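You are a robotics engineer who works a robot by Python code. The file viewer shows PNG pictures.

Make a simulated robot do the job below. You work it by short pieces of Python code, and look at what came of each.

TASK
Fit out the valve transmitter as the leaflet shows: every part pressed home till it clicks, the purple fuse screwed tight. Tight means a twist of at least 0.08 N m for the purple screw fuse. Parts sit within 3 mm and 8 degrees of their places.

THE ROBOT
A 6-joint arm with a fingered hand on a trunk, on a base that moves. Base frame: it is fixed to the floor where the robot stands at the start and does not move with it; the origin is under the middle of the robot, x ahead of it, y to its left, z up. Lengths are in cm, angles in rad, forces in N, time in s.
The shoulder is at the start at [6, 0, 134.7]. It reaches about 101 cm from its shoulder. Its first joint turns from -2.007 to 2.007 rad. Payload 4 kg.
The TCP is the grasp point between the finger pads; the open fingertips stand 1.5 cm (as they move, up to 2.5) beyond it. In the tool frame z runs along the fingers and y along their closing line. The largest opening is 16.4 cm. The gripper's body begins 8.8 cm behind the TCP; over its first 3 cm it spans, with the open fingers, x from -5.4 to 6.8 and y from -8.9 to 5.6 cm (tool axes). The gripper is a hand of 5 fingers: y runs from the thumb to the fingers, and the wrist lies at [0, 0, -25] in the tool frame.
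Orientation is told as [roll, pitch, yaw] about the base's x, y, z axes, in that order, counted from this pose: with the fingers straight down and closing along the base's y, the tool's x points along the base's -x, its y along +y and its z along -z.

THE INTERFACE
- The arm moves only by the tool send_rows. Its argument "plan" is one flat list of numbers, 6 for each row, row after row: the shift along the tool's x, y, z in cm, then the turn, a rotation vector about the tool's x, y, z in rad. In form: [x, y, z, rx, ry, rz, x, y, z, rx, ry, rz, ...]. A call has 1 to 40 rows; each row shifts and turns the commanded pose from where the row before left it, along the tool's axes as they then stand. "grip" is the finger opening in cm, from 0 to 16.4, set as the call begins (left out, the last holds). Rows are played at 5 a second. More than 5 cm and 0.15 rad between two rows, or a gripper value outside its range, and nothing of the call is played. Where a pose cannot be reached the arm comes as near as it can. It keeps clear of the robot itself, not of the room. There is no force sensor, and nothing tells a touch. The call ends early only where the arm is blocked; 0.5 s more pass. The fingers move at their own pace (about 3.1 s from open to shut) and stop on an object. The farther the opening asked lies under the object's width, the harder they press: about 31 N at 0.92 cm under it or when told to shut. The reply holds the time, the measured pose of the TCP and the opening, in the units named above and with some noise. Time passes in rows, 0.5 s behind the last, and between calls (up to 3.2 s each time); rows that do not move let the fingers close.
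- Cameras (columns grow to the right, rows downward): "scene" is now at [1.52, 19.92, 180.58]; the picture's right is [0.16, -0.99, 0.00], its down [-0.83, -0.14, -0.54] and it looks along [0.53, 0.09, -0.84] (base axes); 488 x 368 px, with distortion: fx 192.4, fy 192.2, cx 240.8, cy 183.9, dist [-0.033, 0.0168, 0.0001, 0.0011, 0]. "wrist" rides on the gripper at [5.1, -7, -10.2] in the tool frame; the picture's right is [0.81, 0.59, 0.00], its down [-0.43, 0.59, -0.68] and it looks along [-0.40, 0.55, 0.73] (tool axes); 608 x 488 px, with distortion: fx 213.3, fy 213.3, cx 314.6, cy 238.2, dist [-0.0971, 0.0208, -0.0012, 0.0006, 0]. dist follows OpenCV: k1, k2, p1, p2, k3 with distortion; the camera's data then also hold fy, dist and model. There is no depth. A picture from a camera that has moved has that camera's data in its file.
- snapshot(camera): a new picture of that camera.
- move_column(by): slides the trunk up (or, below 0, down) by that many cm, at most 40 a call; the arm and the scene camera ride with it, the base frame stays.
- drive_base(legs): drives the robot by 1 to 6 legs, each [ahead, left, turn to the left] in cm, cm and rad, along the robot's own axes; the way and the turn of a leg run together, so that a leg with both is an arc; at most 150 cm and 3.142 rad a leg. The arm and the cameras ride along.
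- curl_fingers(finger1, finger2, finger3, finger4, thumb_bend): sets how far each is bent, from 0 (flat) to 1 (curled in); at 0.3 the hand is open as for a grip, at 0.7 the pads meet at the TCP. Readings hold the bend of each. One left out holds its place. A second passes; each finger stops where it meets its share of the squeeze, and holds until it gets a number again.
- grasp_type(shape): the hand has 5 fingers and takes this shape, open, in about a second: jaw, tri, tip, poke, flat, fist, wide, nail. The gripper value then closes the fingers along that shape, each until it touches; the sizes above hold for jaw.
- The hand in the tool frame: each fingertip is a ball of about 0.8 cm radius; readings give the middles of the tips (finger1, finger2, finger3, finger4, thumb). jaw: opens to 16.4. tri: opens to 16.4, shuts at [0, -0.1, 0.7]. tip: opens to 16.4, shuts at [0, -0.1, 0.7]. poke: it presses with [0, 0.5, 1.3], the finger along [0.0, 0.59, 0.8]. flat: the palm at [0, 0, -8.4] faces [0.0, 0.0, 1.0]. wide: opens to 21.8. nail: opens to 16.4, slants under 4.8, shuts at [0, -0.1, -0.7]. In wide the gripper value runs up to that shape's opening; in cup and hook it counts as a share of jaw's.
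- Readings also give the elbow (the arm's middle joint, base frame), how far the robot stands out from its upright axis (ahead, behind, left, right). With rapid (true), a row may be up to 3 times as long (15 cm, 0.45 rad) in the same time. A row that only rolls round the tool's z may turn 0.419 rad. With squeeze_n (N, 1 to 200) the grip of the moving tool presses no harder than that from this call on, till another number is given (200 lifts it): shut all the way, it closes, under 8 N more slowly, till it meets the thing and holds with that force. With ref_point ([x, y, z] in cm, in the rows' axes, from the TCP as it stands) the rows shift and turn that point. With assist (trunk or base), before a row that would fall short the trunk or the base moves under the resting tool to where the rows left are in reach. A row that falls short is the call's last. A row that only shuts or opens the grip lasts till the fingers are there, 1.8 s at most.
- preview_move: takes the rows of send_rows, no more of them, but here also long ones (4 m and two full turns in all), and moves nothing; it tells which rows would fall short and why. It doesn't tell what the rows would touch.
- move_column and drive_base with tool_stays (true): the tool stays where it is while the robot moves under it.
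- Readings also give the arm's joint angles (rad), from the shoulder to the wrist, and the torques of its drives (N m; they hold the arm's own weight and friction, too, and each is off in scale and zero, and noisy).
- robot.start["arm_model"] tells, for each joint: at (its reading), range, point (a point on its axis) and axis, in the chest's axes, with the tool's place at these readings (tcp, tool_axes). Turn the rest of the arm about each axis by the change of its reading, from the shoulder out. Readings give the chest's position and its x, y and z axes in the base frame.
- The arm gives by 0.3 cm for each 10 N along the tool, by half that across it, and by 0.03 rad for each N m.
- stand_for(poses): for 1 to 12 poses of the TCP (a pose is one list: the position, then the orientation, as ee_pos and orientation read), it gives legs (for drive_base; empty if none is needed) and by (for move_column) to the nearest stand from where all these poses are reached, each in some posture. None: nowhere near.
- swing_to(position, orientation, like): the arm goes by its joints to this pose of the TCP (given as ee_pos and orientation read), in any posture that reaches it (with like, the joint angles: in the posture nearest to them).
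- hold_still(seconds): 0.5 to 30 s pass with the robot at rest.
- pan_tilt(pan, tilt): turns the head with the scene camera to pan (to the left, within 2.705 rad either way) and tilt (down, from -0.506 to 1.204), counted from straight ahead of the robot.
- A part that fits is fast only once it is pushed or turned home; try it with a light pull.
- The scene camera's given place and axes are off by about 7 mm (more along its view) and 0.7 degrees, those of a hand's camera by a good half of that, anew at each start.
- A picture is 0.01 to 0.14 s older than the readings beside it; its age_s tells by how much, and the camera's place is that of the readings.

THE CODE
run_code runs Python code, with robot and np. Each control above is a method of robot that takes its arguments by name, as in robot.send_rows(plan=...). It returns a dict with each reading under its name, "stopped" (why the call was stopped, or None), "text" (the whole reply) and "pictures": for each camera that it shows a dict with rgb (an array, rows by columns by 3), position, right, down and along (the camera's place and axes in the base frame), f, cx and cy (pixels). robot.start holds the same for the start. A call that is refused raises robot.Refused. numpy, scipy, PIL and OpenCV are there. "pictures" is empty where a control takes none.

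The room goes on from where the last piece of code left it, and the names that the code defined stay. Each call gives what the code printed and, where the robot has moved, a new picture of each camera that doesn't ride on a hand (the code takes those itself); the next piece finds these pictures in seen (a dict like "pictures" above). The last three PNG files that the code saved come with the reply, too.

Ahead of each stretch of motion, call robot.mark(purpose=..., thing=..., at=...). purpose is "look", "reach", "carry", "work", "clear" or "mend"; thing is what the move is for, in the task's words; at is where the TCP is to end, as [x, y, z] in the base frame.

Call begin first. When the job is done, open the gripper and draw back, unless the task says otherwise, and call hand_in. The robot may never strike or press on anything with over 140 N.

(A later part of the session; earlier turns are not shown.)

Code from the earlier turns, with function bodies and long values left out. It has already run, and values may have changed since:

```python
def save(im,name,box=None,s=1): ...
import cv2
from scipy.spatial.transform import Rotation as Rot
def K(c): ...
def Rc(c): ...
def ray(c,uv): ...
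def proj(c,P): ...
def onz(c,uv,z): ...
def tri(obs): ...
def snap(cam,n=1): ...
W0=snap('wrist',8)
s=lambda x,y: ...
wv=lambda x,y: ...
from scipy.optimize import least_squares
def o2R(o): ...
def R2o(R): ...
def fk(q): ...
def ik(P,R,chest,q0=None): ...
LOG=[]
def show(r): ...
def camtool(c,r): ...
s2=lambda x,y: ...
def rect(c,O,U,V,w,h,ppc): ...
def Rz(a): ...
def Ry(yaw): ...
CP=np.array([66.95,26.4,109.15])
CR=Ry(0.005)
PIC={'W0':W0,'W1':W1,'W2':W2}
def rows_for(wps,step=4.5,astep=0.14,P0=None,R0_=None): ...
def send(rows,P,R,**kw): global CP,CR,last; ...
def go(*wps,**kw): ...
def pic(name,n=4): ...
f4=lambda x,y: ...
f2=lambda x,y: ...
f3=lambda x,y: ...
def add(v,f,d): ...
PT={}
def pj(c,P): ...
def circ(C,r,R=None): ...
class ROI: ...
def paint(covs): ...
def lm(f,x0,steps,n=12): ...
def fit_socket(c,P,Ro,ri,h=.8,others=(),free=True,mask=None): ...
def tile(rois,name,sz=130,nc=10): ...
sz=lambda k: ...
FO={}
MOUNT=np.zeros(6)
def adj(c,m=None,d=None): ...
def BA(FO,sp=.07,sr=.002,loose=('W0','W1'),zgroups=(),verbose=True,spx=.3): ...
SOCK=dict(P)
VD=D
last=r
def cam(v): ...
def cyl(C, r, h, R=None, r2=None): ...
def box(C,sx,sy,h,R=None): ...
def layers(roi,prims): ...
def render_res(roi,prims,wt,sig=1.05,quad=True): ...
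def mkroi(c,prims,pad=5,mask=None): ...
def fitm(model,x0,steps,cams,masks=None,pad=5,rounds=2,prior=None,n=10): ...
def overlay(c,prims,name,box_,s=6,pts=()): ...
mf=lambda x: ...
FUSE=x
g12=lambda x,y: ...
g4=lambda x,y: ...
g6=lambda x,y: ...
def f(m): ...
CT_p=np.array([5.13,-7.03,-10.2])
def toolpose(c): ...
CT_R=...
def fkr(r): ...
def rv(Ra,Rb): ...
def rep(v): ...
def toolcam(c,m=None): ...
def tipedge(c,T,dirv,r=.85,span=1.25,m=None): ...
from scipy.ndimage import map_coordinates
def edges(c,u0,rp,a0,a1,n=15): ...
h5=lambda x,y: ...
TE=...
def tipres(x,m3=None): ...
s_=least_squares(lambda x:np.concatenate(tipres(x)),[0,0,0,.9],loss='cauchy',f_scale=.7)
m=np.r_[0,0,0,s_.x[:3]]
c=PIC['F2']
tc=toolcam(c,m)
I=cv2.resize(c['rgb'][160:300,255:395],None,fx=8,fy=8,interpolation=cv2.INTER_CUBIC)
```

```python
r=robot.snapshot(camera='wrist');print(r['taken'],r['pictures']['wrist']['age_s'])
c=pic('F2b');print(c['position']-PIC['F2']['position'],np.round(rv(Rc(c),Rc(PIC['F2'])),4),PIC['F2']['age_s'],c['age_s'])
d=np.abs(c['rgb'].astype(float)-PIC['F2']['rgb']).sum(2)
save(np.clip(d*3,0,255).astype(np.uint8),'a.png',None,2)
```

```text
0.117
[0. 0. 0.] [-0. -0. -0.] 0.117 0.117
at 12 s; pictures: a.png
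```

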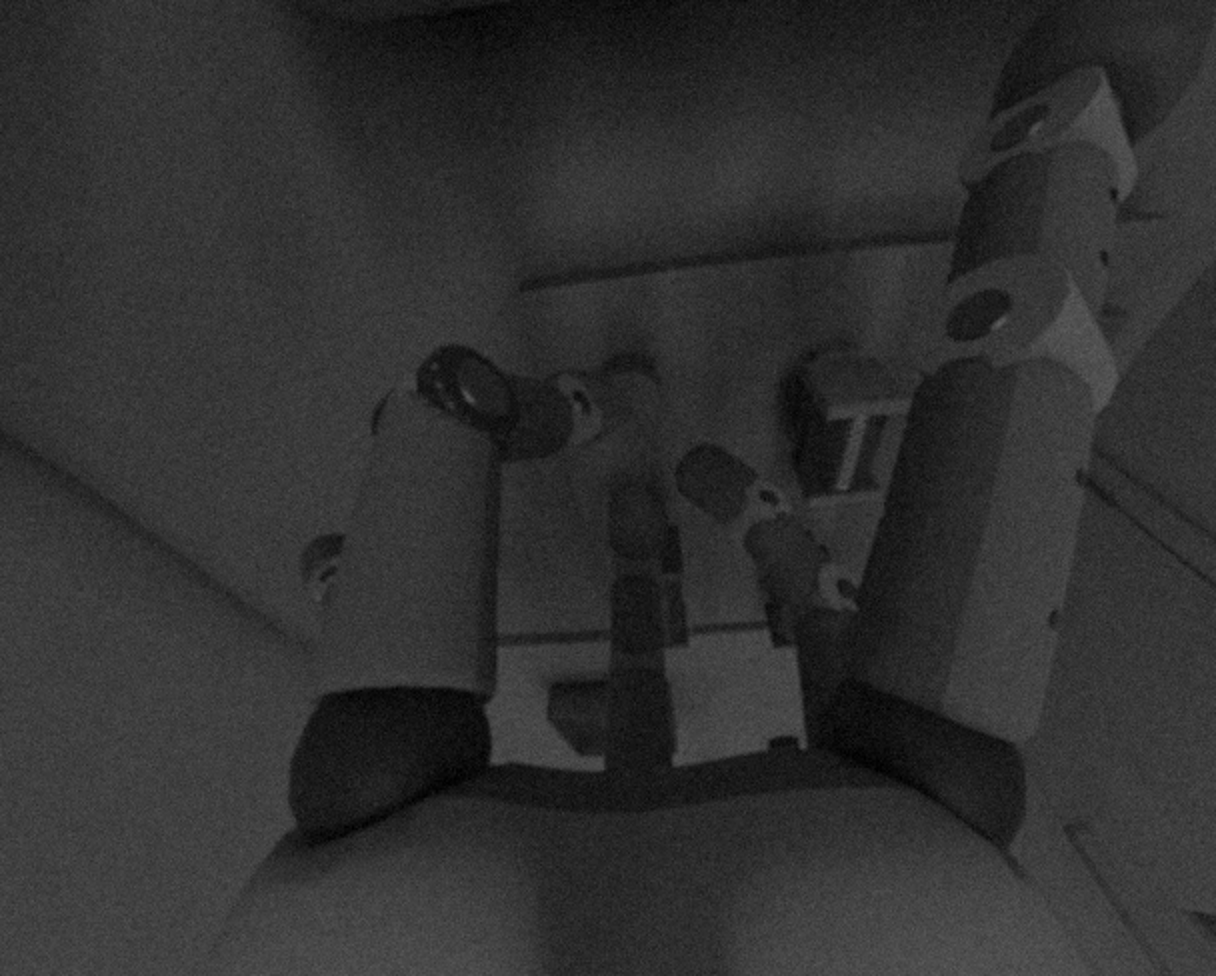

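```python
def hold(t=.5):
    global last
    last=robot.hold_still(seconds=t);LOG.append((CP.copy(),CR.copy(),last));return last
r=hold();c=pic('F2b');rep('F2');rep('F2b');print(r['fingertips'],r['grip_width'],r['joint angles'],PIC['F2']['r']['joint angles'])
a=c['rgb'].astype(float);b=PIC['F2']['rgb'].astype(float);b*=a.mean()/b.mean()
save(np.clip(128+(a-b)*3,0,255).astype(np.uint8),'a.png',None,2)
```

```text
F2 cam-cmd [-0.383  0.008 -0.159] [0.001 0.004 0.002] | ee-cam [ 0.103 -0.018 -0.161] [ 0.    -0.001 -0.002] | fk-cam [-0.077 -0.103  0.006] [ 0.001 -0.004 -0.002]
F2b cam-cmd [-0.358  0.019 -0.157] [0.001 0.004 0.001] | ee-cam [ 0.098 -0.019 -0.163] [-0.    -0.001 -0.001] | fk-cam [-0.096 -0.118 -0.001] [ 0.001 -0.004 -0.002]
[[10.98, -3.64, -0.79], [1.53, 2.2, 0.6], [-1.55, 2.15, 0.73], [-11.07, -3.58, -0.75], [-0.03, -2.72, 0.73]] 3.84 [-0.553, 0.906, 0.0, 1.503, 0.003, 0.731, -1.513] [-0.553, 0.906, 0.0, 1.503, 0.003, 0.731, -1.513]
at 12 s; pictures: scene, a.png
```

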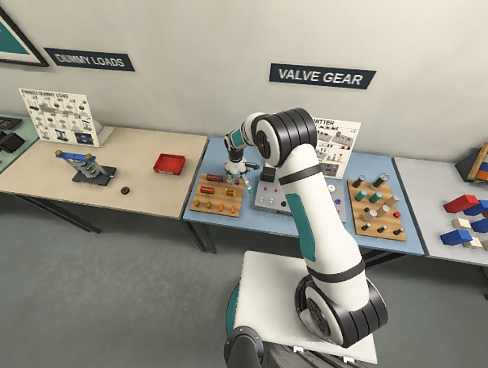

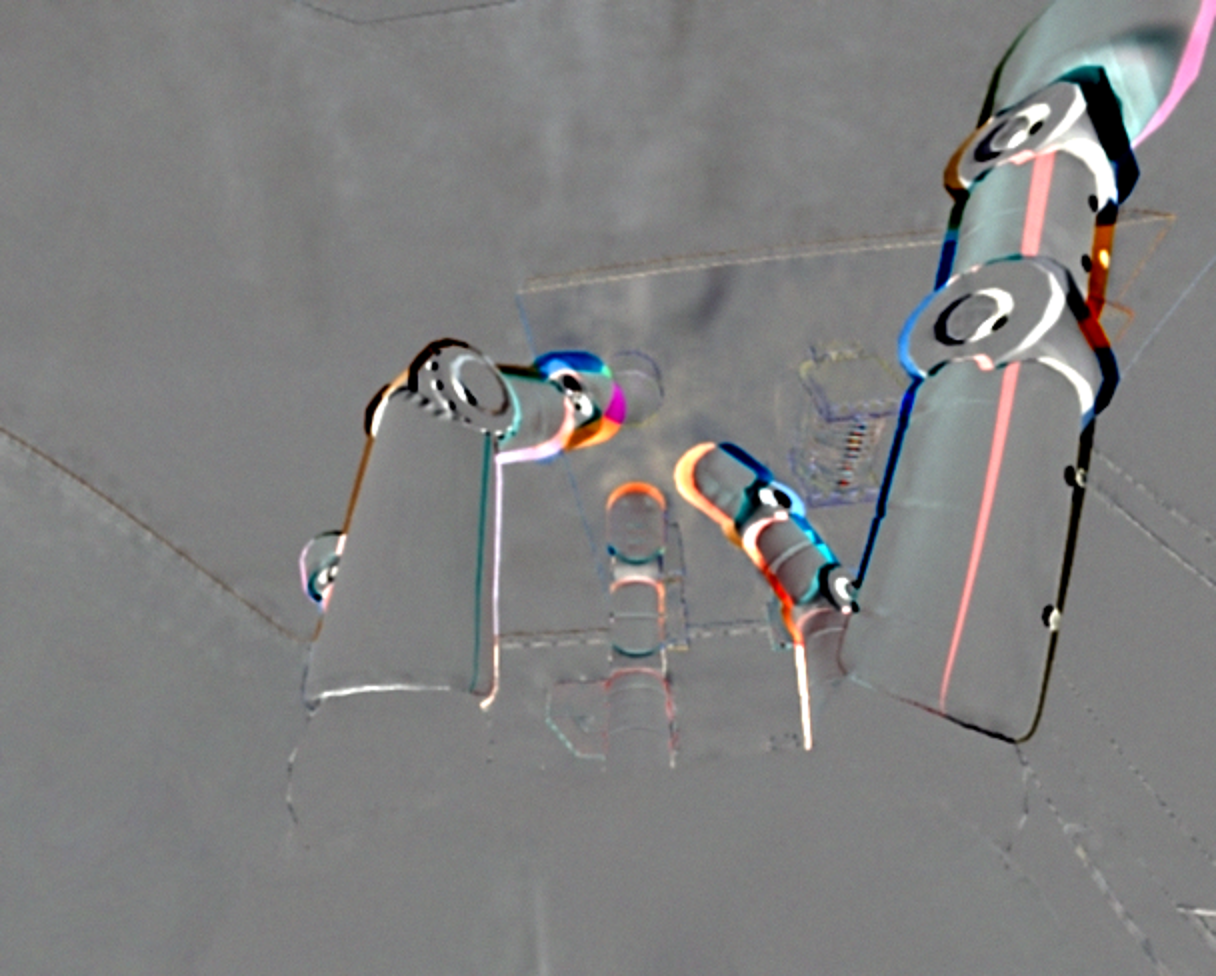

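```python
c=PIC['F2b']
def auto_edges(c,fi,a0,a1,m,rb=.95,T=None):
    tc=toolcam(c,m);T=np.array(c['r']['fingertips'][fi] if T is None else T);u=pj(tc,T)[0];rp=213*rb/np.linalg.norm(T-tc['position'])
    return edges(c,u,rp,a0,a1)
m0=np.r_[0,0,0,-.25,-.1,0]
TE=[('F2b',2,auto_edges(c,2,-3.0,-.15,m0)),('F2b',1,auto_edges(c,1,-3.7,-1.1,m0)),('F2b',4,auto_edges(c,4,-1.1,1.0,m0)),
('L2',2,edges(PIC['L2'],f2(634,608),10.4,-3.0,-.15)),('L1',2,edges(PIC['L1'],f2(634,608),10.4,-3.0,-.15)),('L1',4,edges(PIC['L1'],f4(233,392),30,-2.6,-.3)),('L1',0,edges(PIC['L1'],f4(1298,398),31,-3.1,-1.0))]
def tipres(x):
    m=np.r_[MOUNT[:3],x[:3]];out=[]
    for v,fi,pts in TE:
        tc=toolcam(PIC[v],m);T=np.array(PIC[v]['r']['fingertips'][fi])
        d=T-tc['position'];n=np.linalg.norm(d);D=np.array([ray(tc,p) for p in pts])
        out.append((np.arccos(D@d/n)-np.arcsin(x[3]/n))*213)
    return out
s_=least_squares(lambda x:np.concatenate(tipres(x)[:5]),[0,0,0,.9],loss='cauchy',f_scale=.7);print(s_.x)
for t,o in zip(TE,tipres(s_.x)): print(t[:2],np.round(o,1))
m=np.r_[0,0,0,s_.x[:3]];tc=toolcam(c,m)
I=cv2.resize(c['rgb'][160:300,255:395],None,fx=8,fy=8,interpolation=cv2.INTER_CUBIC)
for fi in(1,2,4):
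    T=np.array(c['r']['fingertips'][fi]);u=(pj(tc,T)[0]-[255,160]+.5)*8
    cv2.circle(I,(int(u[0]),int(u[1])),int(8*213*s_.x[3]/np.linalg.norm(T-tc['position'])),(255,255,0),1)
for v,fi,pts in TE[:3]:
    for p in pts: cv2.circle(I,tuple(int(a) for a in (p-[255,160]+.5)*8),2,(255,0,0),-1)
save(I,'a.png')
```

```text
[-0.249 -0.331  1.471  0.933]
('F2b', 2) [ 0.1  0.  -0.4 -0.6 -0.6 -0.3 -0.2 -0.2 -0.3 -0.5 -0.9 -1.4 -1.8 -1.7 -1.3]
('F2b', 1) [-1.7 -1.6 -1.  -0.6 -0.2  0.1  0.2  0.2  0.4  0.3  0.3  0.9  1.2  1.9  2. ]
('F2b', 4) [ 0.3 -0.3  0.9  0.3 -0.1  0.1 -0.1  0.3  0.4 -0.1  0.  -0.2  0.4 -0.  -0.1]
('L2', 2) [-0.   0.4  0.6 -0.4  0.6 -0.2  0.7  1.5  0.2 -0.1 -1.  -0.4  0.3  0.4 -0.7]
('L1', 2) [-0.1  1.   0.9  0.9 -0.7 -0.3  1.5  2.2  2.2  0.6 -0.9 -0.  -0.4 -0.8  1. ]
('L1', 4) [ -1.5  -4.6  -7.3  -9.6 -10.9 -10.9  -9.9  -7.9  -6.6  -4.6  -2.4  -0.9   1.    2.9   4.4]
('L1', 0) [ 7.2  4.4  3.5  1.6  0.3 -0.7 -2.4 -3.5 -5.3 -6.7 -7.9 -9.2 -9.6 -9.4 -8.3]
at 12 s; pictures: a.png
```

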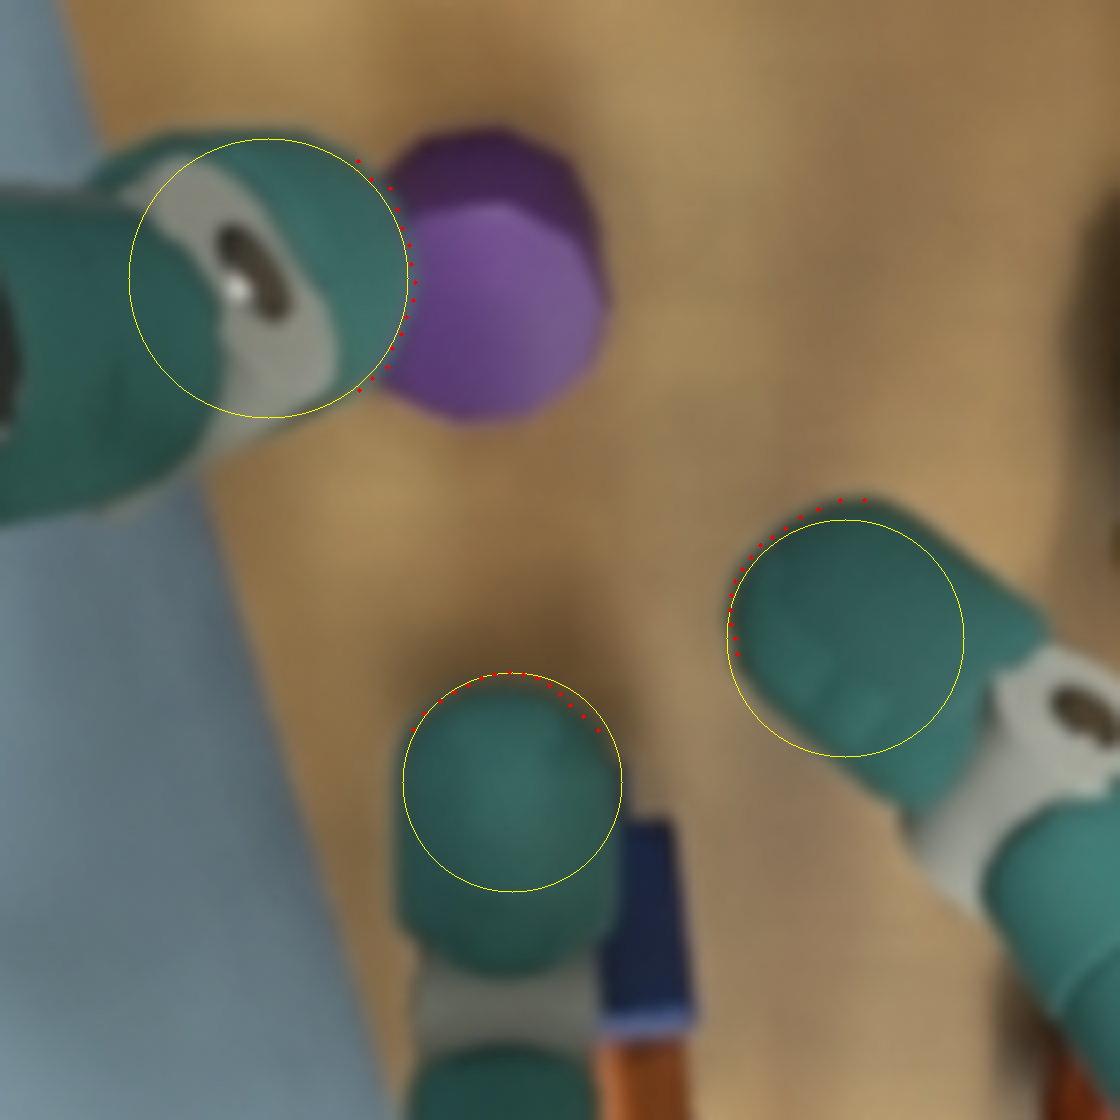

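```python
s_=least_squares(lambda x:np.r_[np.concatenate([o*w for o,w in zip(tipres(x),[1,1,1,.7,.7,.5,.5])])*.3,x[:3]/.3],[0,0,0,.9]);print(s_.x)
for t,o in zip(TE,tipres(s_.x)): print(t[:2],np.round(o,1))
MOUNT=np.r_[-.001,.002,.001,s_.x[:3]]
def tealmask(c,dil=3):
    im=c['rgb'].astype(float);m=((im[...,1]-im[...,0])>12)&(im[...,1]>im[...,2]-6)
    return 1-cv2.dilate(m.astype(np.uint8),np.ones((2*dil+1,2*dil+1),np.uint8)).astype(float)
TH10=np.linspace(0,2*np.pi,10,endpoint=False)
def prism(C,r,h,n,a,R=None):
    R=np.eye(3) if R is None else R;t=np.linspace(0,2*np.pi,n,endpoint=False)+a
    T=np.c_[r*np.cos(t),r*np.sin(t),0*t]@R.T+C;return('cyl',T,T-R[:,2]*h,R[:,2])
vs=('L1','L2','L3','F1','F2b')
x,e,rs=fitm(mf,FUSE,[.02]*5,[cam(v) for v in vs],masks=[tealmask(PIC[v],2) for v in vs]);print(x,e);tile(rs,'a.png',200,5);FUSE=x
for v in vs:
    y,e,_=fitm(lambda y:mf(np.r_[y,FUSE[2:]]),FUSE[:2],[.02]*2,[cam(v)],masks=[tealmask(PIC[v],2)]);print(v,y,e)
print(toolpose(PIC['F2b'])[0],CP)
```

```text
[-0.278 -0.253  0.773  0.864]
('F2b', 2) [ 1.1  0.7 -0.1 -0.4 -0.7 -0.5 -0.5 -0.5 -0.7 -0.9 -1.2 -1.6 -1.8 -1.5 -0.8]
('F2b', 1) [-1.4 -1.6 -1.2 -0.8 -0.5 -0.3 -0.2 -0.2  0.1  0.   0.2  0.9  1.4  2.5  2.9]
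('F2b', 4) [ 2.3  1.4  2.3  1.4  0.7  0.7  0.4  0.6  0.5 -0.1 -0.  -0.3  0.4 -0.   0. ]
('L2', 2) [ 0.8  0.7  0.4 -1.1 -0.6 -1.8 -1.1 -0.4 -1.8 -2.  -2.7 -1.7 -0.6  0.1 -0.5]
('L1', 2) [ 0.7  1.3  0.7  0.1 -1.8 -1.9 -0.3  0.2  0.2 -1.3 -2.6 -1.4 -1.2 -1.2  1.2]
('L1', 4) [ 7.4  5.1  3.2  1.4  0.2 -0.6 -1.2 -1.3 -2.1 -2.  -1.6 -1.7 -1.3 -0.7 -0.2]
('L1', 0) [ 2.1 -0.1  0.1 -0.9 -0.9 -0.6 -0.9 -0.5 -0.7 -0.4 -0.1  0.   0.5  1.1  1.9]
[75.27  59.069 89.153  1.184  1.437] 3.3711552017220083
L1 [75.31  58.625] 2.4193396764241606
L2 [75.346 58.917] 2.6024844124046647
L3 [75.314 59.095] 2.6448544971204067
F1 [75.29  59.081] 2.3739216754310757
F2b [75.207 59.097] 3.6929328134232122
[74.942 59.169 92.843] [75.3  59.15 93.  ]
at 12 s; pictures: a.png
```

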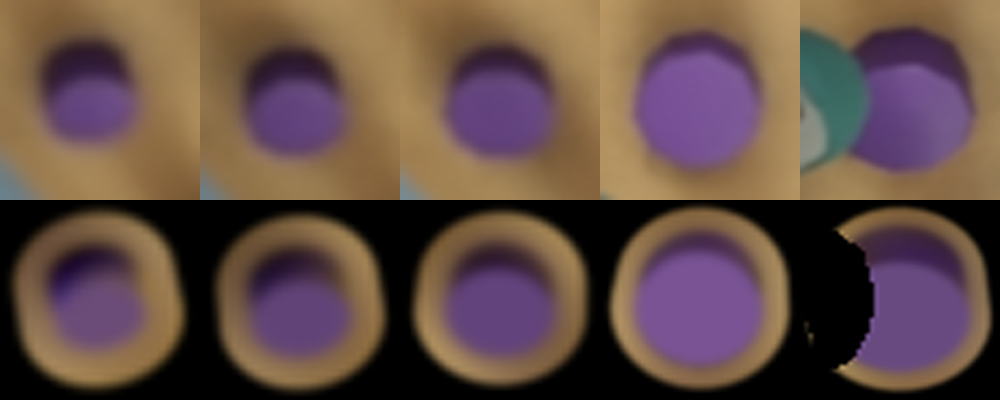

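```python
def cr(x0,y0,s): return lambda x,y:np.array([x0+(x+.5)/s-.5,y0+(y+.5)/s-.5])
l3=cr(260,60,6);ff1=cr(250,70,5)
def addF(k,**d): FO[k]={v:np.array(u,float) for v,u in d.items()}
addF('lbBR',L1=f4(786,943),L2=f4(704,838),L3=l3(83,693),F1=ff1(82,212),F2b=h5(297,281))
addF('lbFR',L3=l3(908,92),F1=ff1(1212,70),W1=f2(853,409))
addF('or1',L2=f4(1183,663),L3=l3(862,335),F1=ff1(1093,270))
addF('or2',L3=l3(962,567),F1=ff1(1012,550));PT['or2']=np.array([0,0,89.])
addF('yc2',L1=f4(1083,996),L2=f4(1049,893),L3=l3(655,762),F1=ff1(690,595),F2b=h5(1112,793))
MOUNT=np.r_[-.001,.002,.001,-.27,-.22,.5]
FO['fuse']={}
for v in vs:
    y,e,_=fitm(lambda y:mf(np.r_[y,89.0,1.17,1.5]),onz(cam(v),pj(cam(v),FUSE[:3])[0],89.0)[:2],[.02]*2,[cam(v)],masks=[tealmask(PIC[v],2)],rounds=3);FO['fuse'][v]=pj(cam(v),np.r_[y,89.0])[0]
print(FO['fuse'])
def BA(FO,sp=.05,sr=.002,loose=('W0','W1'),zgroups=(),verbose=True,spx=.3,mprior=None,msig=(.006,.006,.006,.05,.05,.05),init=None):
    keys=[k for k in FO if len(FO[k])>1 or any(k in g for g in zgroups)];views=sorted({v for k in keys for v in FO[k]})
    mprior=MOUNT.copy() if mprior is None else mprior
    P0=np.array([init[k] if init and k in init else tri([(cam(v),u) for v,u in FO[k].items()])[0] for k in keys])
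    nv=len(views);byv={v:([i for i,k in enumerate(keys) if v in FO[k]],np.array([FO[k][v] for k in keys if v in FO[k]])) for v in views}
    def un(x): return x[:6],x[6:6+6*nv].reshape(nv,6),x[6+6*nv:].reshape(-1,3)
    def f(x,sep=False):
        m,D,P=un(x);r=[];rr={}
        for j,v in enumerate(views):
            e=pj(adj(PIC[v],m,D[j]),P[byv[v][0]])-byv[v][1];rr[v]=e;r.append(e.ravel()/spx)
            s_=5 if v in loose else 1
            r.append(np.r_[D[j,:3]/sr,D[j,3:]/sp]/s_)
        r.append((m-mprior)/msig)
        for g in zgroups:
            z=np.array([P[keys.index(k),2] for k in g if k in keys]);r.append((z-z.mean())/.02)
        return rr if sep else np.concatenate(r)
    s_=least_squares(f,np.r_[MOUNT,np.concatenate([VD.get(v,np.zeros(6)) for v in views]),P0.ravel()],loss='soft_l1',f_scale=1.5,x_scale='jac',max_nfev=30)
    m,D,P=un(s_.x);rr=f(s_.x,True)
    if verbose:
        print('mount',np.round(m[:3],4).tolist(),m[3:])
        for j,v in enumerate(views): print(v,np.round(D[j,:3],4),D[j,3:],'rms',np.sqrt((rr[v]**2).mean()).round(2),len(rr[v]))
    return m,dict(zip(views,D)),dict(zip(keys,P))
ZG=[['o1f','o1b','o2f','o2b'],['w1b','w1f','w2b','w2f'],['b1','b2'],['r1','r2'],['y1','y2'],['k1','k2','k3'],['t1','t2'],['white','brown'],['lbBR','lbFR'],['or1','or2']]
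m,D,P=BA(FO,zgroups=ZG,init=SOCK)
for k in P: print(k,P[k])
```

```text
{'L1': array([351.346, 245.815]), 'L2': array([334.953, 220.776]), 'L3': array([305.899, 186.851]), 'F1': array([305.622, 152.076]), 'F2b': array([314.429, 199.198])}
mount [0.0014, 0.0074, 0.008] [-0.283 -0.227  0.494]
F1 [ 0.002  0.002 -0.003] [0.015 0.047 0.082] rms 0.2 6
F2b [-0.     0.001 -0.001] [ 0.013 -0.023  0.004] rms 0.19 3
L1 [ 0.001 -0.001  0.005] [ 0.022 -0.045  0.007] rms 0.18 16
L2 [-0.001 -0.001  0.001] [ 0.007  0.043 -0.027] rms 0.16 12
L3 [-0.003  0.001  0.001] [-0.065 -0.031 -0.056] rms 0.21 10
W0 [-0.001 -0.002  0.   ] [-0.194  0.001  0.024] rms 0.16 12
W1 [-0.004  0.001 -0.001] [-0.174 -0.218  0.02 ] rms 0.17 20
W2 [-0.     0.001 -0.001] [0.007 0.02  0.002] rms 0.11 19
pur [68.987  9.715 92.528]
o1f [61.688 15.614 92.667]
o1b [63.866 15.493 92.665]
b1 [69.359 16.281 92.542]
b2 [69.712 23.088 92.539]
brown [76.54  21.279 92.37 ]
t1 [76.954 29.115 92.455]
t2 [77.309 35.299 92.457]
y1 [70.052 29.384 92.597]
y2 [70.249 33.    92.602]
r1 [70.57  39.093 92.629]
r2 [70.853 44.273 92.637]
k1 [63.144 22.623 92.256]
k2 [63.487 28.862 92.257]
k3 [63.814 35.052 92.255]
w1b [64.849 40.979 92.818]
w1f [63.45  41.073 92.819]
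w2b [65.097 45.479 92.821]
w2f [63.698 45.553 92.819]
white [76.271 12.474 92.37 ]
o2f [61.442 10.657 92.666]
o2b [63.578 10.447 92.666]
lbBR [78.602 55.347 86.866]
lbFR [56.234 55.34  86.862]
or1 [59.271 58.091 89.456]
or2 [59.246 64.054 89.455]
yc2 [67.167 63.293 91.155]
fuse [75.14  59.224 88.794]
at 12 s; pictures: none, as the robot has not moved
```

```python
MOUNT=m;VD=D;MAP=dict(P)
def actual(v):
    p,R=toolpose(PIC[v]);d=VD.get(v,np.zeros(6));Rd=Rot.from_rotvec(d[:3]).as_matrix();cp=PIC[v]['position']
    return Rd@(p-cp)+cp+d[3:],Rd@R
def err(v): return actual(v)[0]-PIC[v]['CP']
def still(n=1,**kw): return send([np.zeros(6)]*n,CP,CR,**kw)
def tq(): return last['joint torques']
tgt=np.array([75.14,59.22,88.95])-err('F2b')
go((tgt+[0,0,1.2],None,2.7),(tgt,None,.7));pic('F3');rep('F3')
r=still(3,grip=0,squeeze_n=18);print(r['fingertips'],r['bend'],tq())
c=pic('F4');rep('F4')
save(np.hstack([PIC[v]['rgb'][150:310,240:400] for v in('F3','F4')]),'a.png',None,4)
```

```text
t 13.5 cmd [75.479 59.228 89.106] err [-0.179  0.042 -0.106] rot err [ 0.001  0.003 -0.   ] grip 3.84 
F3 cam-cmd [-0.054 -0.05  -0.118] [-0.     0.002  0.   ] | ee-cam [-0.125  0.092  0.013] [ 0.001  0.001 -0.   ] | fk-cam [-0.188 -0.055  0.106] [ 0.002 -0.003  0.   ]
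t 14.8 cmd [75.479 59.228 89.106] err [-0.179 -0.008 -0.086] rot err [ 0.001  0.003 -0.   ] grip 1.84 
[[10.91, -3.52, -0.72], [1.1, 1.48, 0.66], [-1.06, 1.45, 0.64], [-11.03, -3.44, -0.72], [0.02, -1.65, 0.66]] [0.08, 0.64, 0.65, 0.08, 0.66] [-0.24, -23.66, -0.31, -6.93, 0.07, -0.26, 0.24]
F4 cam-cmd [-0.048 -0.088 -0.098] [0.    0.003 0.   ] | ee-cam [-0.131  0.081  0.013] [ 0.001 -0.    -0.   ] | fk-cam [-0.365 -0.116 -0.025] [-0.001  0.001  0.002]
at 15 s; pictures: scene, a.png
```

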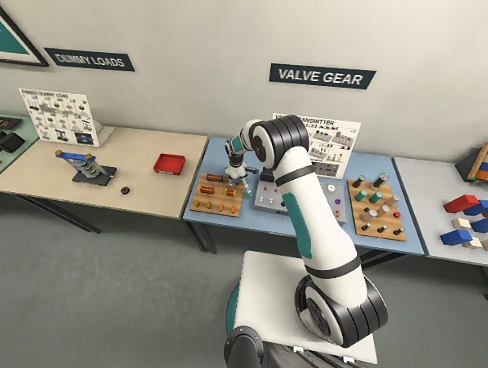

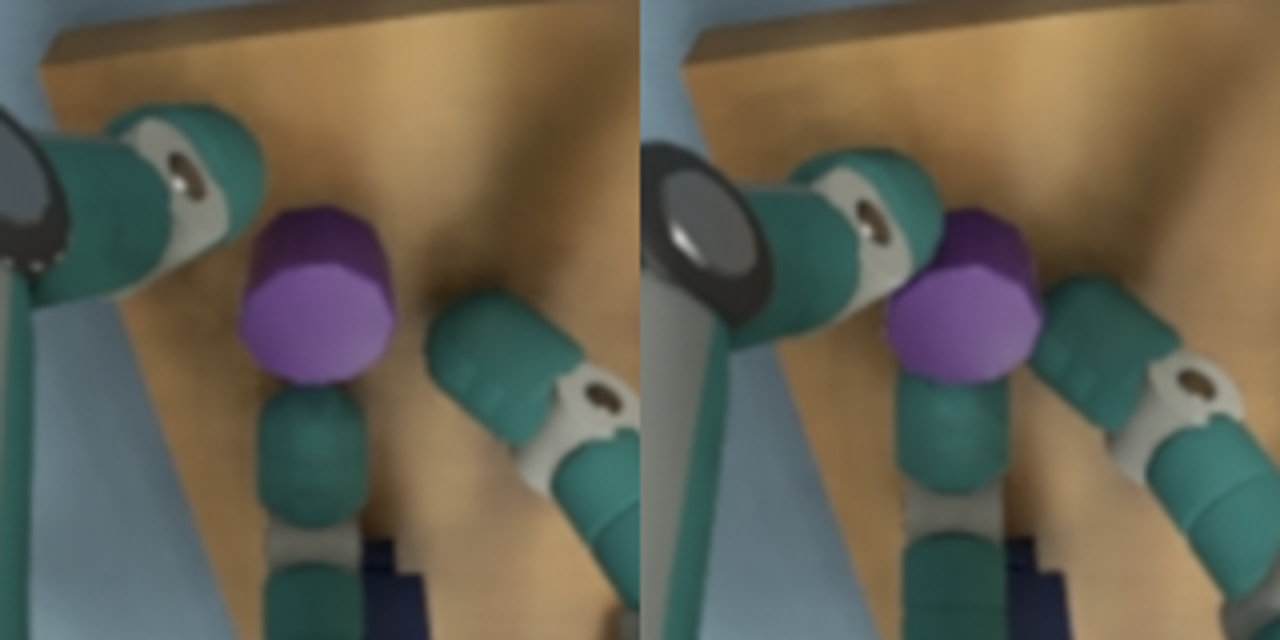

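```python
for a,b in zip([(434,618),(583,790),(468,864)],[(621,833),(733,953),(620,1005)]): print(tri([(cam('L2'),f4(*a)),(cam('L1'),f4(*b))]))
for n,a,b in [('chFL',f4(1027,478),f4(1093,692))]: print(n,tri([(cam('L2'),a),(cam('L1'),b),(cam('L3'),f4(883,190))]))
robot.mark(purpose='carry',thing='purple screw fuse',at=[69,9.7,94.5])
go((CP+[0,0,3],None,1.0),(CP+[0,0,8],None,2.5));c=pic('F5');rep('F5');print(last['fingertips'],tq())
save(np.hstack([PIC[v]['rgb'][120:310,240:400] for v in('F4','F5')]),'a.png',None,4)
save(snap('scene',8)['rgb'],'b.png',(205,140,275,210),14)
```

```text
(array([75.461, 40.805, 97.107]), [array([-0.1,  0.1]), array([ 0.1, -0. ])])
(array([75.433, 46.408, 97.707]), [array([ 0.7, -0.6]), array([-0.5,  0.5])])
(array([80.417, 46.427, 97.113]), [array([-0.1,  0.1]), array([ 0.1, -0.1])])
chFL (array([61.483, 48.583, 91.365]), [array([ 0.8, -0.6]), array([-0.6,  0.4]), array([-0. ,  0.2])])
t 16.3 cmd [75.479 59.228 97.106] err [-0.299  0.002 -0.026] rot err [0.002 0.001 0.   ] grip 1.9 
F5 cam-cmd [-0.291  0.059 -0.001] [-0.     0.003  0.001] | ee-cam [-0.007 -0.057 -0.025] [ 0.002 -0.002 -0.001] | fk-cam [-0.101 -0.19   0.036] [ 0.001 -0.003 -0.001]
[[9.47, -3.09, 0.33], [1.1, 1.48, 0.66], [-0.97, 1.35, 0.57], [-9.4, -2.98, 0.3], [-0.01, -1.79, 0.67]] [-0.59, -23.06, 0.31, -7.68, 0.09, 0.07, 0.24]
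at 16 s; pictures: scene, a.png, b.png
```

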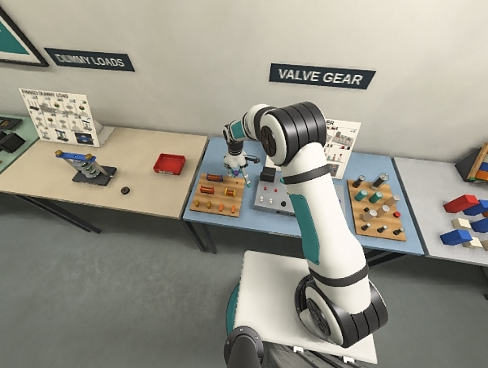

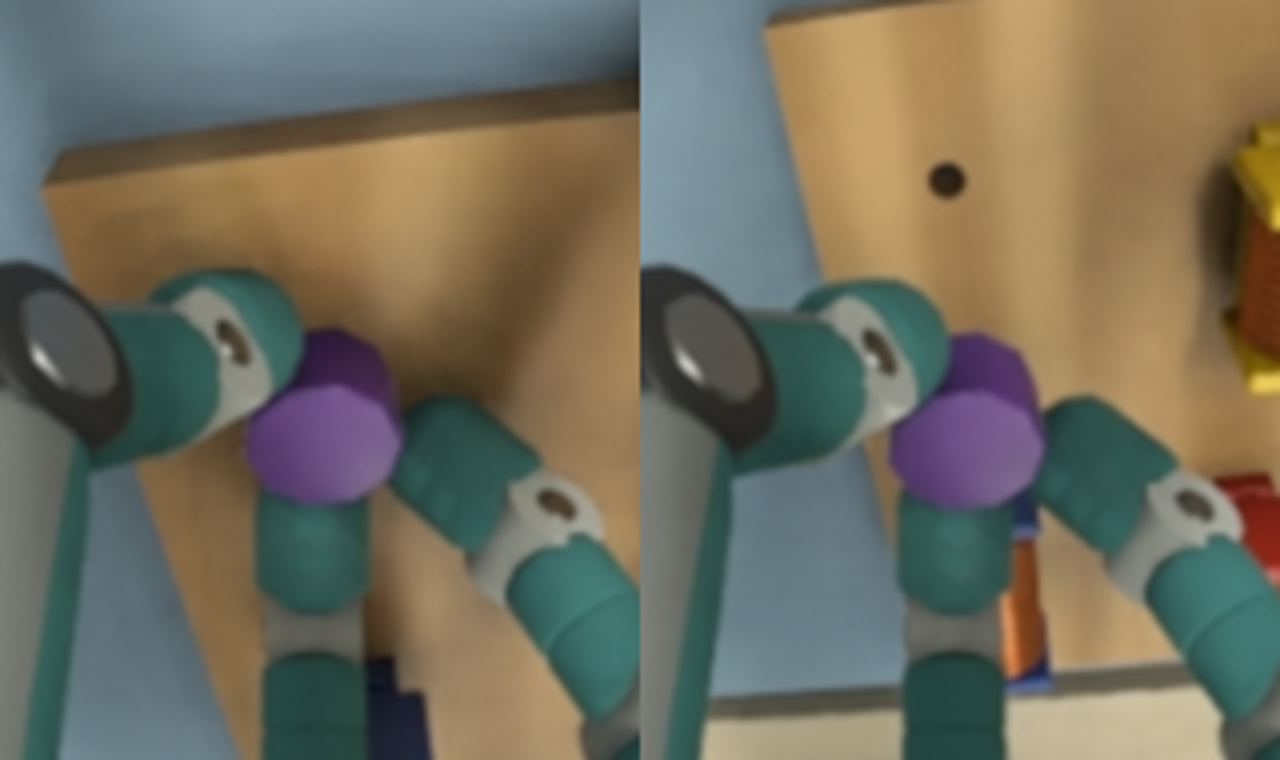

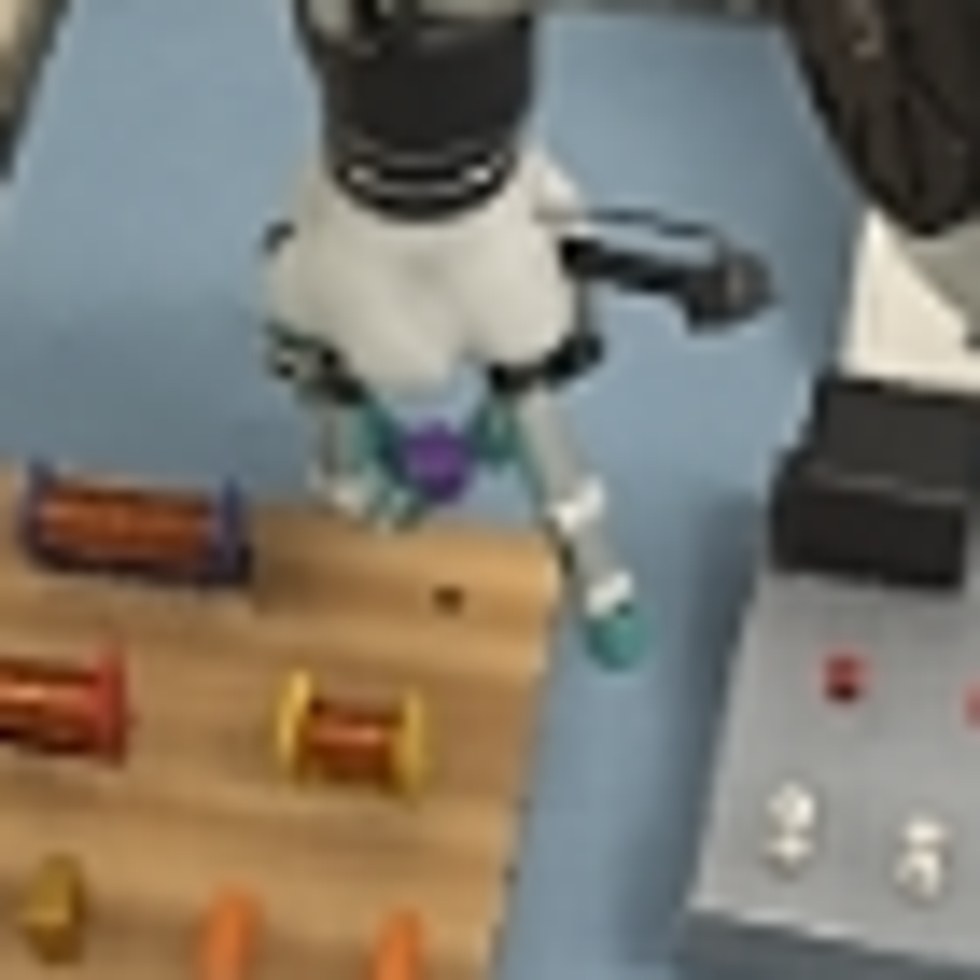

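```python
print(last['bend'])
go(([72,54,101.5],0.55),([69.3,36,101.5],0.68));pic('F6');print(last['fingertips'],last['bend'])
go(([69.2,14,100.5],0.88),([69.2,9.7,99],0.9,2.3));c=pic('F7');rep('F7');print(last['fingertips'],last['bend'],last['joint angles'],last["joints allow a turn about the tool's z of"])
save(PIC['F6']['rgb'],'a.png',None,2);save(c['rgb'],'b.png',None,2)
```

```text
[0.22, 0.65, 0.66, 0.22, 0.65]
t 18.3 cmd [ 69.3  36.  101.5] err [-0.27 -0.03 -0.16] rot err [0.    0.    0.004] grip 1.9 
[[9.27, -3.02, 0.46], [1.1, 1.48, 0.66], [-0.97, 1.35, 0.57], [-9.4, -2.98, 0.3], [-0.01, -1.79, 0.67]] [0.23, 0.65, 0.66, 0.22, 0.66]
t 20.8 cmd [69.2  9.7 99. ] err [-0.15 -0.09  0.02] rot err [-0.005  0.004 -0.001] grip 1.9 
F7 cam-cmd [-0.137 -0.007 -0.033] [-0.004  0.003 -0.001] | ee-cam [-0.013 -0.083  0.053] [-0.002  0.001 -0.001] | fk-cam [-0.041 -0.113  0.094] [-0.001 -0.002 -0.001]
[[8.87, -2.99, 0.52], [1.1, 1.48, 0.66], [-0.97, 1.35, 0.57], [-9.4, -2.98, 0.3], [-0.01, -1.79, 0.67]] [0.27, 0.65, 0.66, 0.22, 0.65] [0.37, 0.546, 0.0, 1.979, -0.009, 0.616, -2.826] [5.76, -0.175]
at 21 s; pictures: scene, a.png, b.png
```

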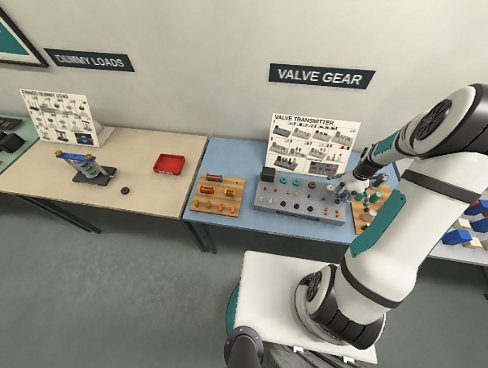

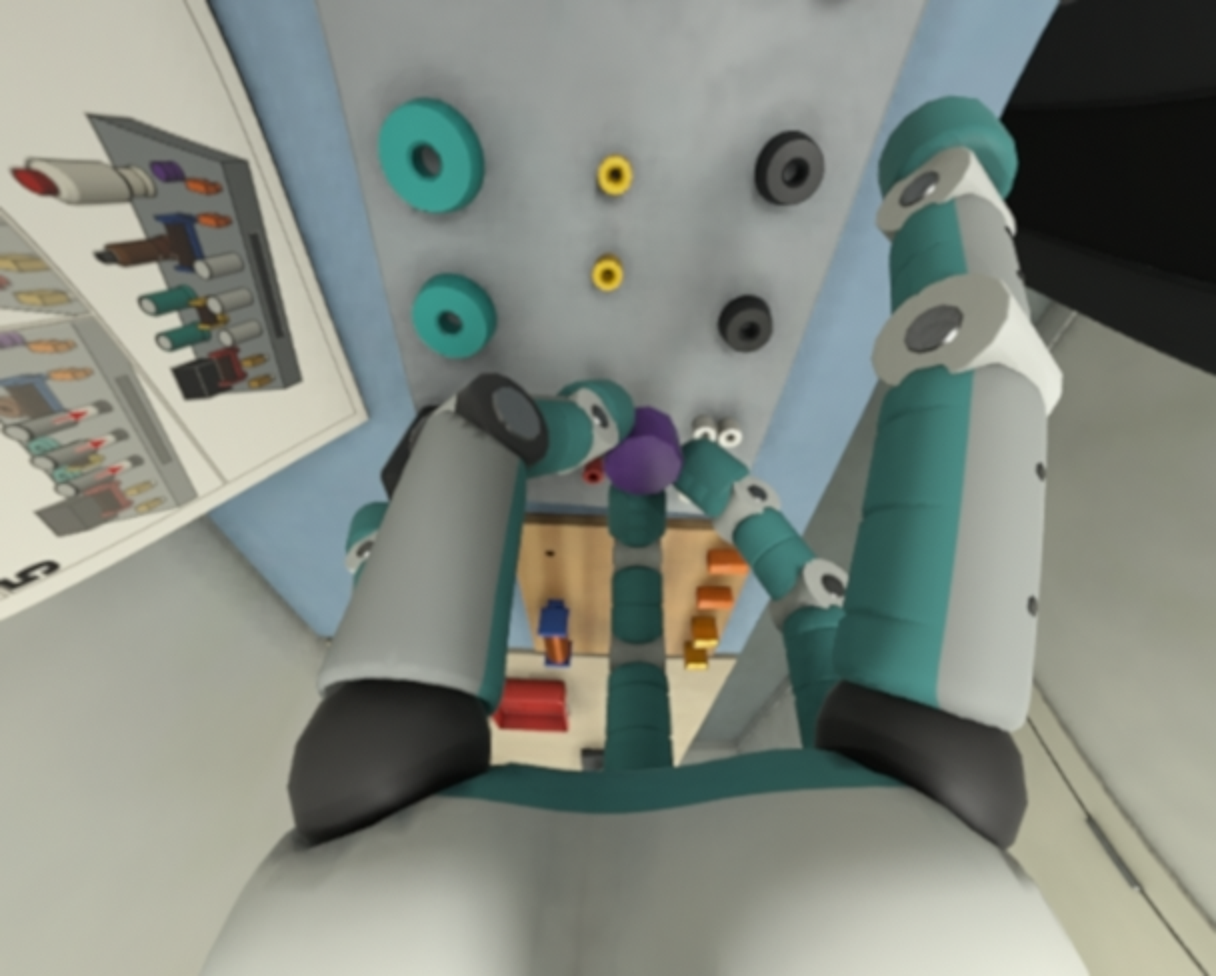

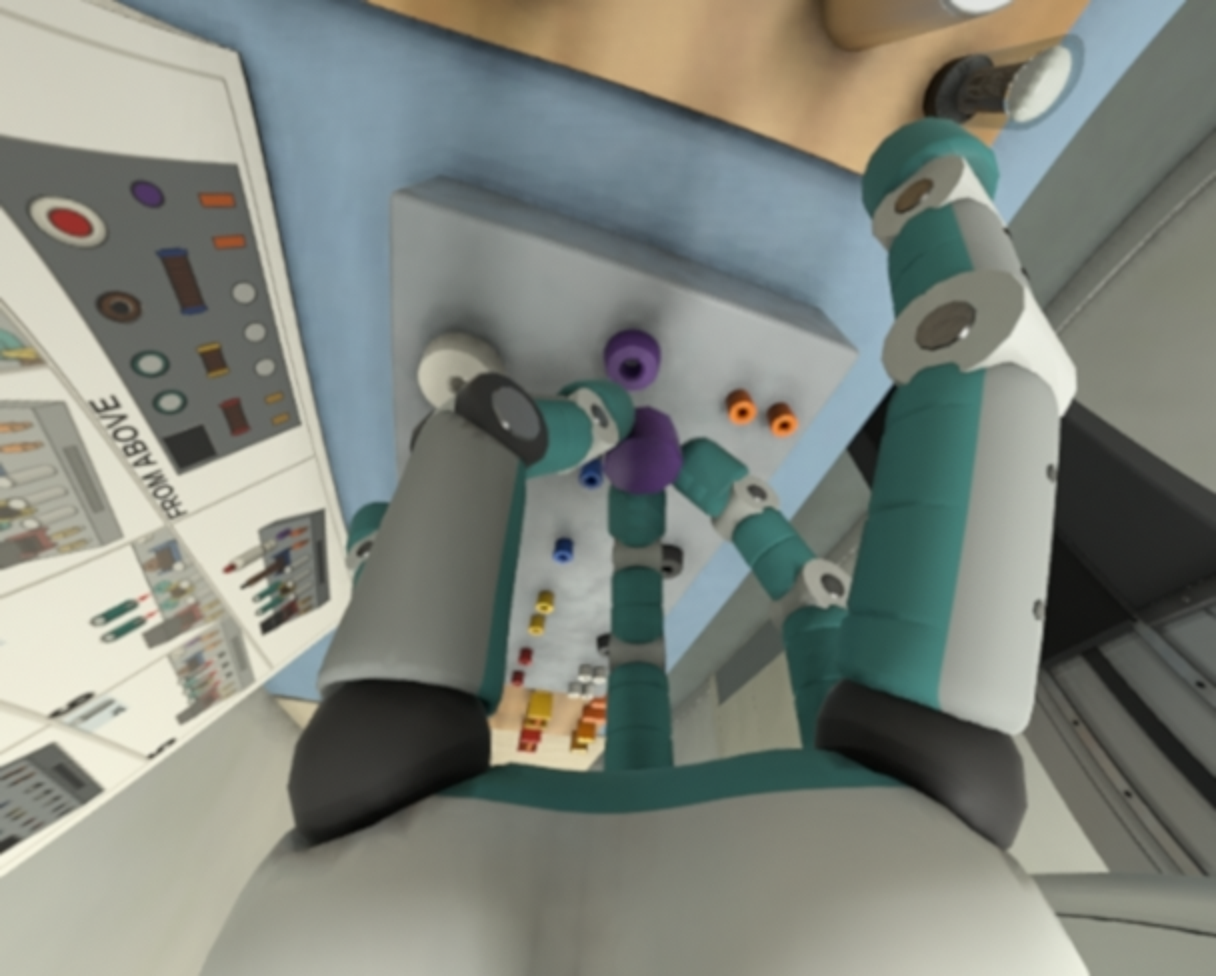

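```python
def obs(v,keys,mask=None,store=True):
    rois=[];out={}
    for k in keys:
        c=cam(v);P=MAP[k].copy()
        for it in range(2):
            oth=[MAP[k[:2]+('f' if k[2]=='b' else 'b')]+P-MAP[k]] if k[0] in 'wo' and len(k)==3 else []
            u,x,e,roi=fit_socket(c,P,*sz(k),h=HS,others=oth,free=False,mask=mask);P=P+[x[0],x[1],0]
        out[k]=u;rois.append(roi);print('  ',k,(P-MAP[k])[:2],round(x[2],2),round(e,1))
        if store: FO[k][v]=u
    return rois
# socket height from the oblique views
def msock(x,k): return [cyl(x[:3],x[3],x[4]),cyl(x[:3],x[5],.001)]
for k,v in[('pur','F7'),('o2b','F7'),('o2f','F7'),('t2','F6'),('k3','F6'),('y2','F6')]:
    x,e,_=fitm(lambda x:msock(np.r_[x[:2],MAP[k][2],x[2:]],k),[*MAP[k][:2],sz(k)[0],.8,sz(k)[1]],[.02]*5,[cam(v)],pad=3,masks=[tealmask(PIC[v],2)] if k=='pur' else None);print(k,x,e)
HS=1.0
rs=obs('F6',['t1','t2','y1','y2','k2','k3'])+obs('F7',['pur','o2b','o2f','b2','y1','y2'])
tile(rs,'a.png',110,12)
```

```text
pur [69.012  9.811  0.99   1.856  0.528] 3.0763943621715404
o2b [63.674 10.525  0.612  1.039  0.265] 2.6798723301742884
o2f [61.447 10.649  0.599  1.022  0.287] 2.620183503693799
t2 [77.293 35.509  1.65   1.614  0.606] 3.120315092448005
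k3 [63.64  35.282  1.19   1.184  0.524] 4.0038191667735274
y2 [70.16  33.145  0.591  0.977  0.308] 1.9319452396867272
   t1 [-0.021  0.159] 1.57 4.2
   t2 [-0.043  0.207] 1.5 4.3
   y1 [-0.08  0.14] 1.32 6.6
   y2 [-0.091  0.164] 1.12 4.5
   k2 [-0.208  0.132] 1.62 6.6
   k3 [-0.223  0.277] 1.09 4.3
   pur [ 0.085 -0.057] 4.45 6.7
   o2b [0.087 0.078] 1.17 4.8
   o2f [-0.008 -0.002] 1.15 3.8
   b2 [0.046 0.166] 0.84 2.2
   y1 [0.059 0.12 ] 0.91 3.2
   y2 [0.051 0.072] 0.94 1.9
at 21 s; pictures: a.png
```

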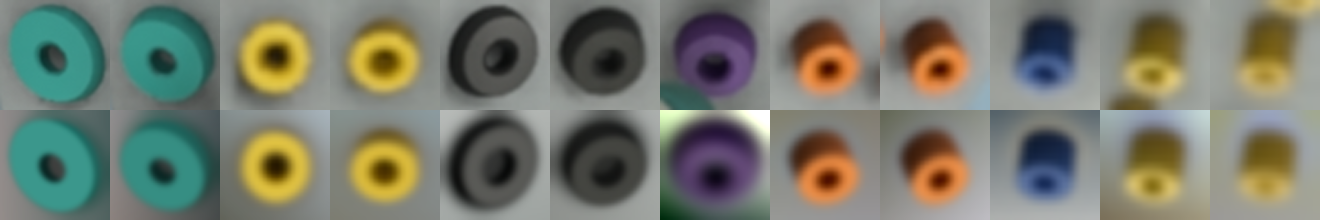

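```python
def sock_res(roi,C,a,b,h,wt,sg=1.05):
    wall=roi.cov(np.r_[circ(C,a),circ(C-[0,0,h],a)]);top=roi.cov(circ(C,a));hole=roi.cov(circ(C,b));bot=roi.cov(circ(C-[0,0,h],b))*hole
    L=[roi.down(m,sg) for m in paint([wall,top,hole,bot])]
    ao=roi.down(roi.cov(circ(C-[0,0,h],a*1.1)),4);X,Y=roi.X,roi.Y
    r=roi.solve(L+[L[0]*X,L[0]*Y,L[0]*ao,L[1]*X,L[1]*Y,L[2]*X,L[2]*Y],wt);return r/np.sqrt(1+np.abs(r)/10)
def sock_roi(c,P,Ro,h,others=(),mask=None):
    roi,wt=mkroi(c,[cyl(P,Ro,h)],3.5,mask)
    for o in others: wt=wt*(1-roi.down(np.clip(1.5-roi.sd(np.r_[circ(o,Ro),circ(o-np.array([0,0,h]),Ro)]),0,1),.5))
    return roi,wt
def fit_socket(c,P,Ro,ri,h,others=(),mask=None,free=False):
    P=np.array(P,float);roi,wt=sock_roi(c,P,Ro,h,others,mask)
    x,e=lm(lambda x:sock_res(roi,P+[x[0],x[1],0],*(x[2:] if free else (Ro,ri,h)),wt),[0,0,Ro,ri,h] if free else [0,0],[.01]*(5 if free else 2))
    roi.model*=wt[...,None];return pj(c,P+[x[0],x[1],0])[0],x,e,roi
rs=[]
for k,v in[('pur','F7'),('pur','W1'),('o2b','F7'),('o2f','F7'),('t2','F6'),('t1','F6'),('k3','F6'),('k2','F6'),('y2','F6'),('b2','F7'),('brown','L1'),('r1','L3'),('w2b','L3')]:
    P=MAP[k].copy()
    for it in range(2):
        u,x,e,roi=fit_socket(cam(v),P,*sz(k),1.0,mask=tealmask(PIC[v],2) if k=='pur' else None,free=True,others=[MAP['w2f']] if k=='w2b' else []);P[:2]+=x[:2]
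    print(k,v,P-MAP[k],x[2:],e);rs.append(roi)
tile(rs,'a.png',190,7)
```

```text
pur F7 [0.064 0.103 0.   ] [1.066 0.494 1.455] 2.4421903598421846
pur W1 [ 0.035 -0.043  0.   ] [1.09  0.483 1.38 ] 3.78973588973596
o2b F7 [0.091 0.085 0.   ] [0.601 0.266 0.999] 3.6624638798717664
o2f F7 [-0.004  0.003  0.   ] [0.593 0.266 0.984] 3.2952460642287504
t2 F6 [-0.038  0.223  0.   ] [1.658 0.564 1.221] 2.27086045366164
t1 F6 [-0.011  0.171  0.   ] [1.674 0.578 1.178] 2.145465686225882
k3 F6 [-0.247  0.31   0.   ] [1.063 0.453 1.234] 2.5362647051687364
k2 F6 [-0.259  0.132  0.   ] [1.088 0.491 1.293] 3.408560419236454
y2 F6 [-0.092  0.172  0.   ] [0.605 0.3   1.049] 2.636640864350602
b2 F7 [0.04  0.176 0.   ] [0.587 0.272 1.192] 2.3969911668101664
brown L1 [ 0.037 -0.016  0.   ] [1.691 0.409 1.27 ] 3.3577440274618326
r1 L3 [0.006 0.002 0.   ] [0.613 0.272 1.18 ] 4.421966805829575
w2b L3 [0.007 0.002 0.   ] [0.668 0.226 2.8  ] 3.0079181208220747
at 21 s; pictures: a.png
```

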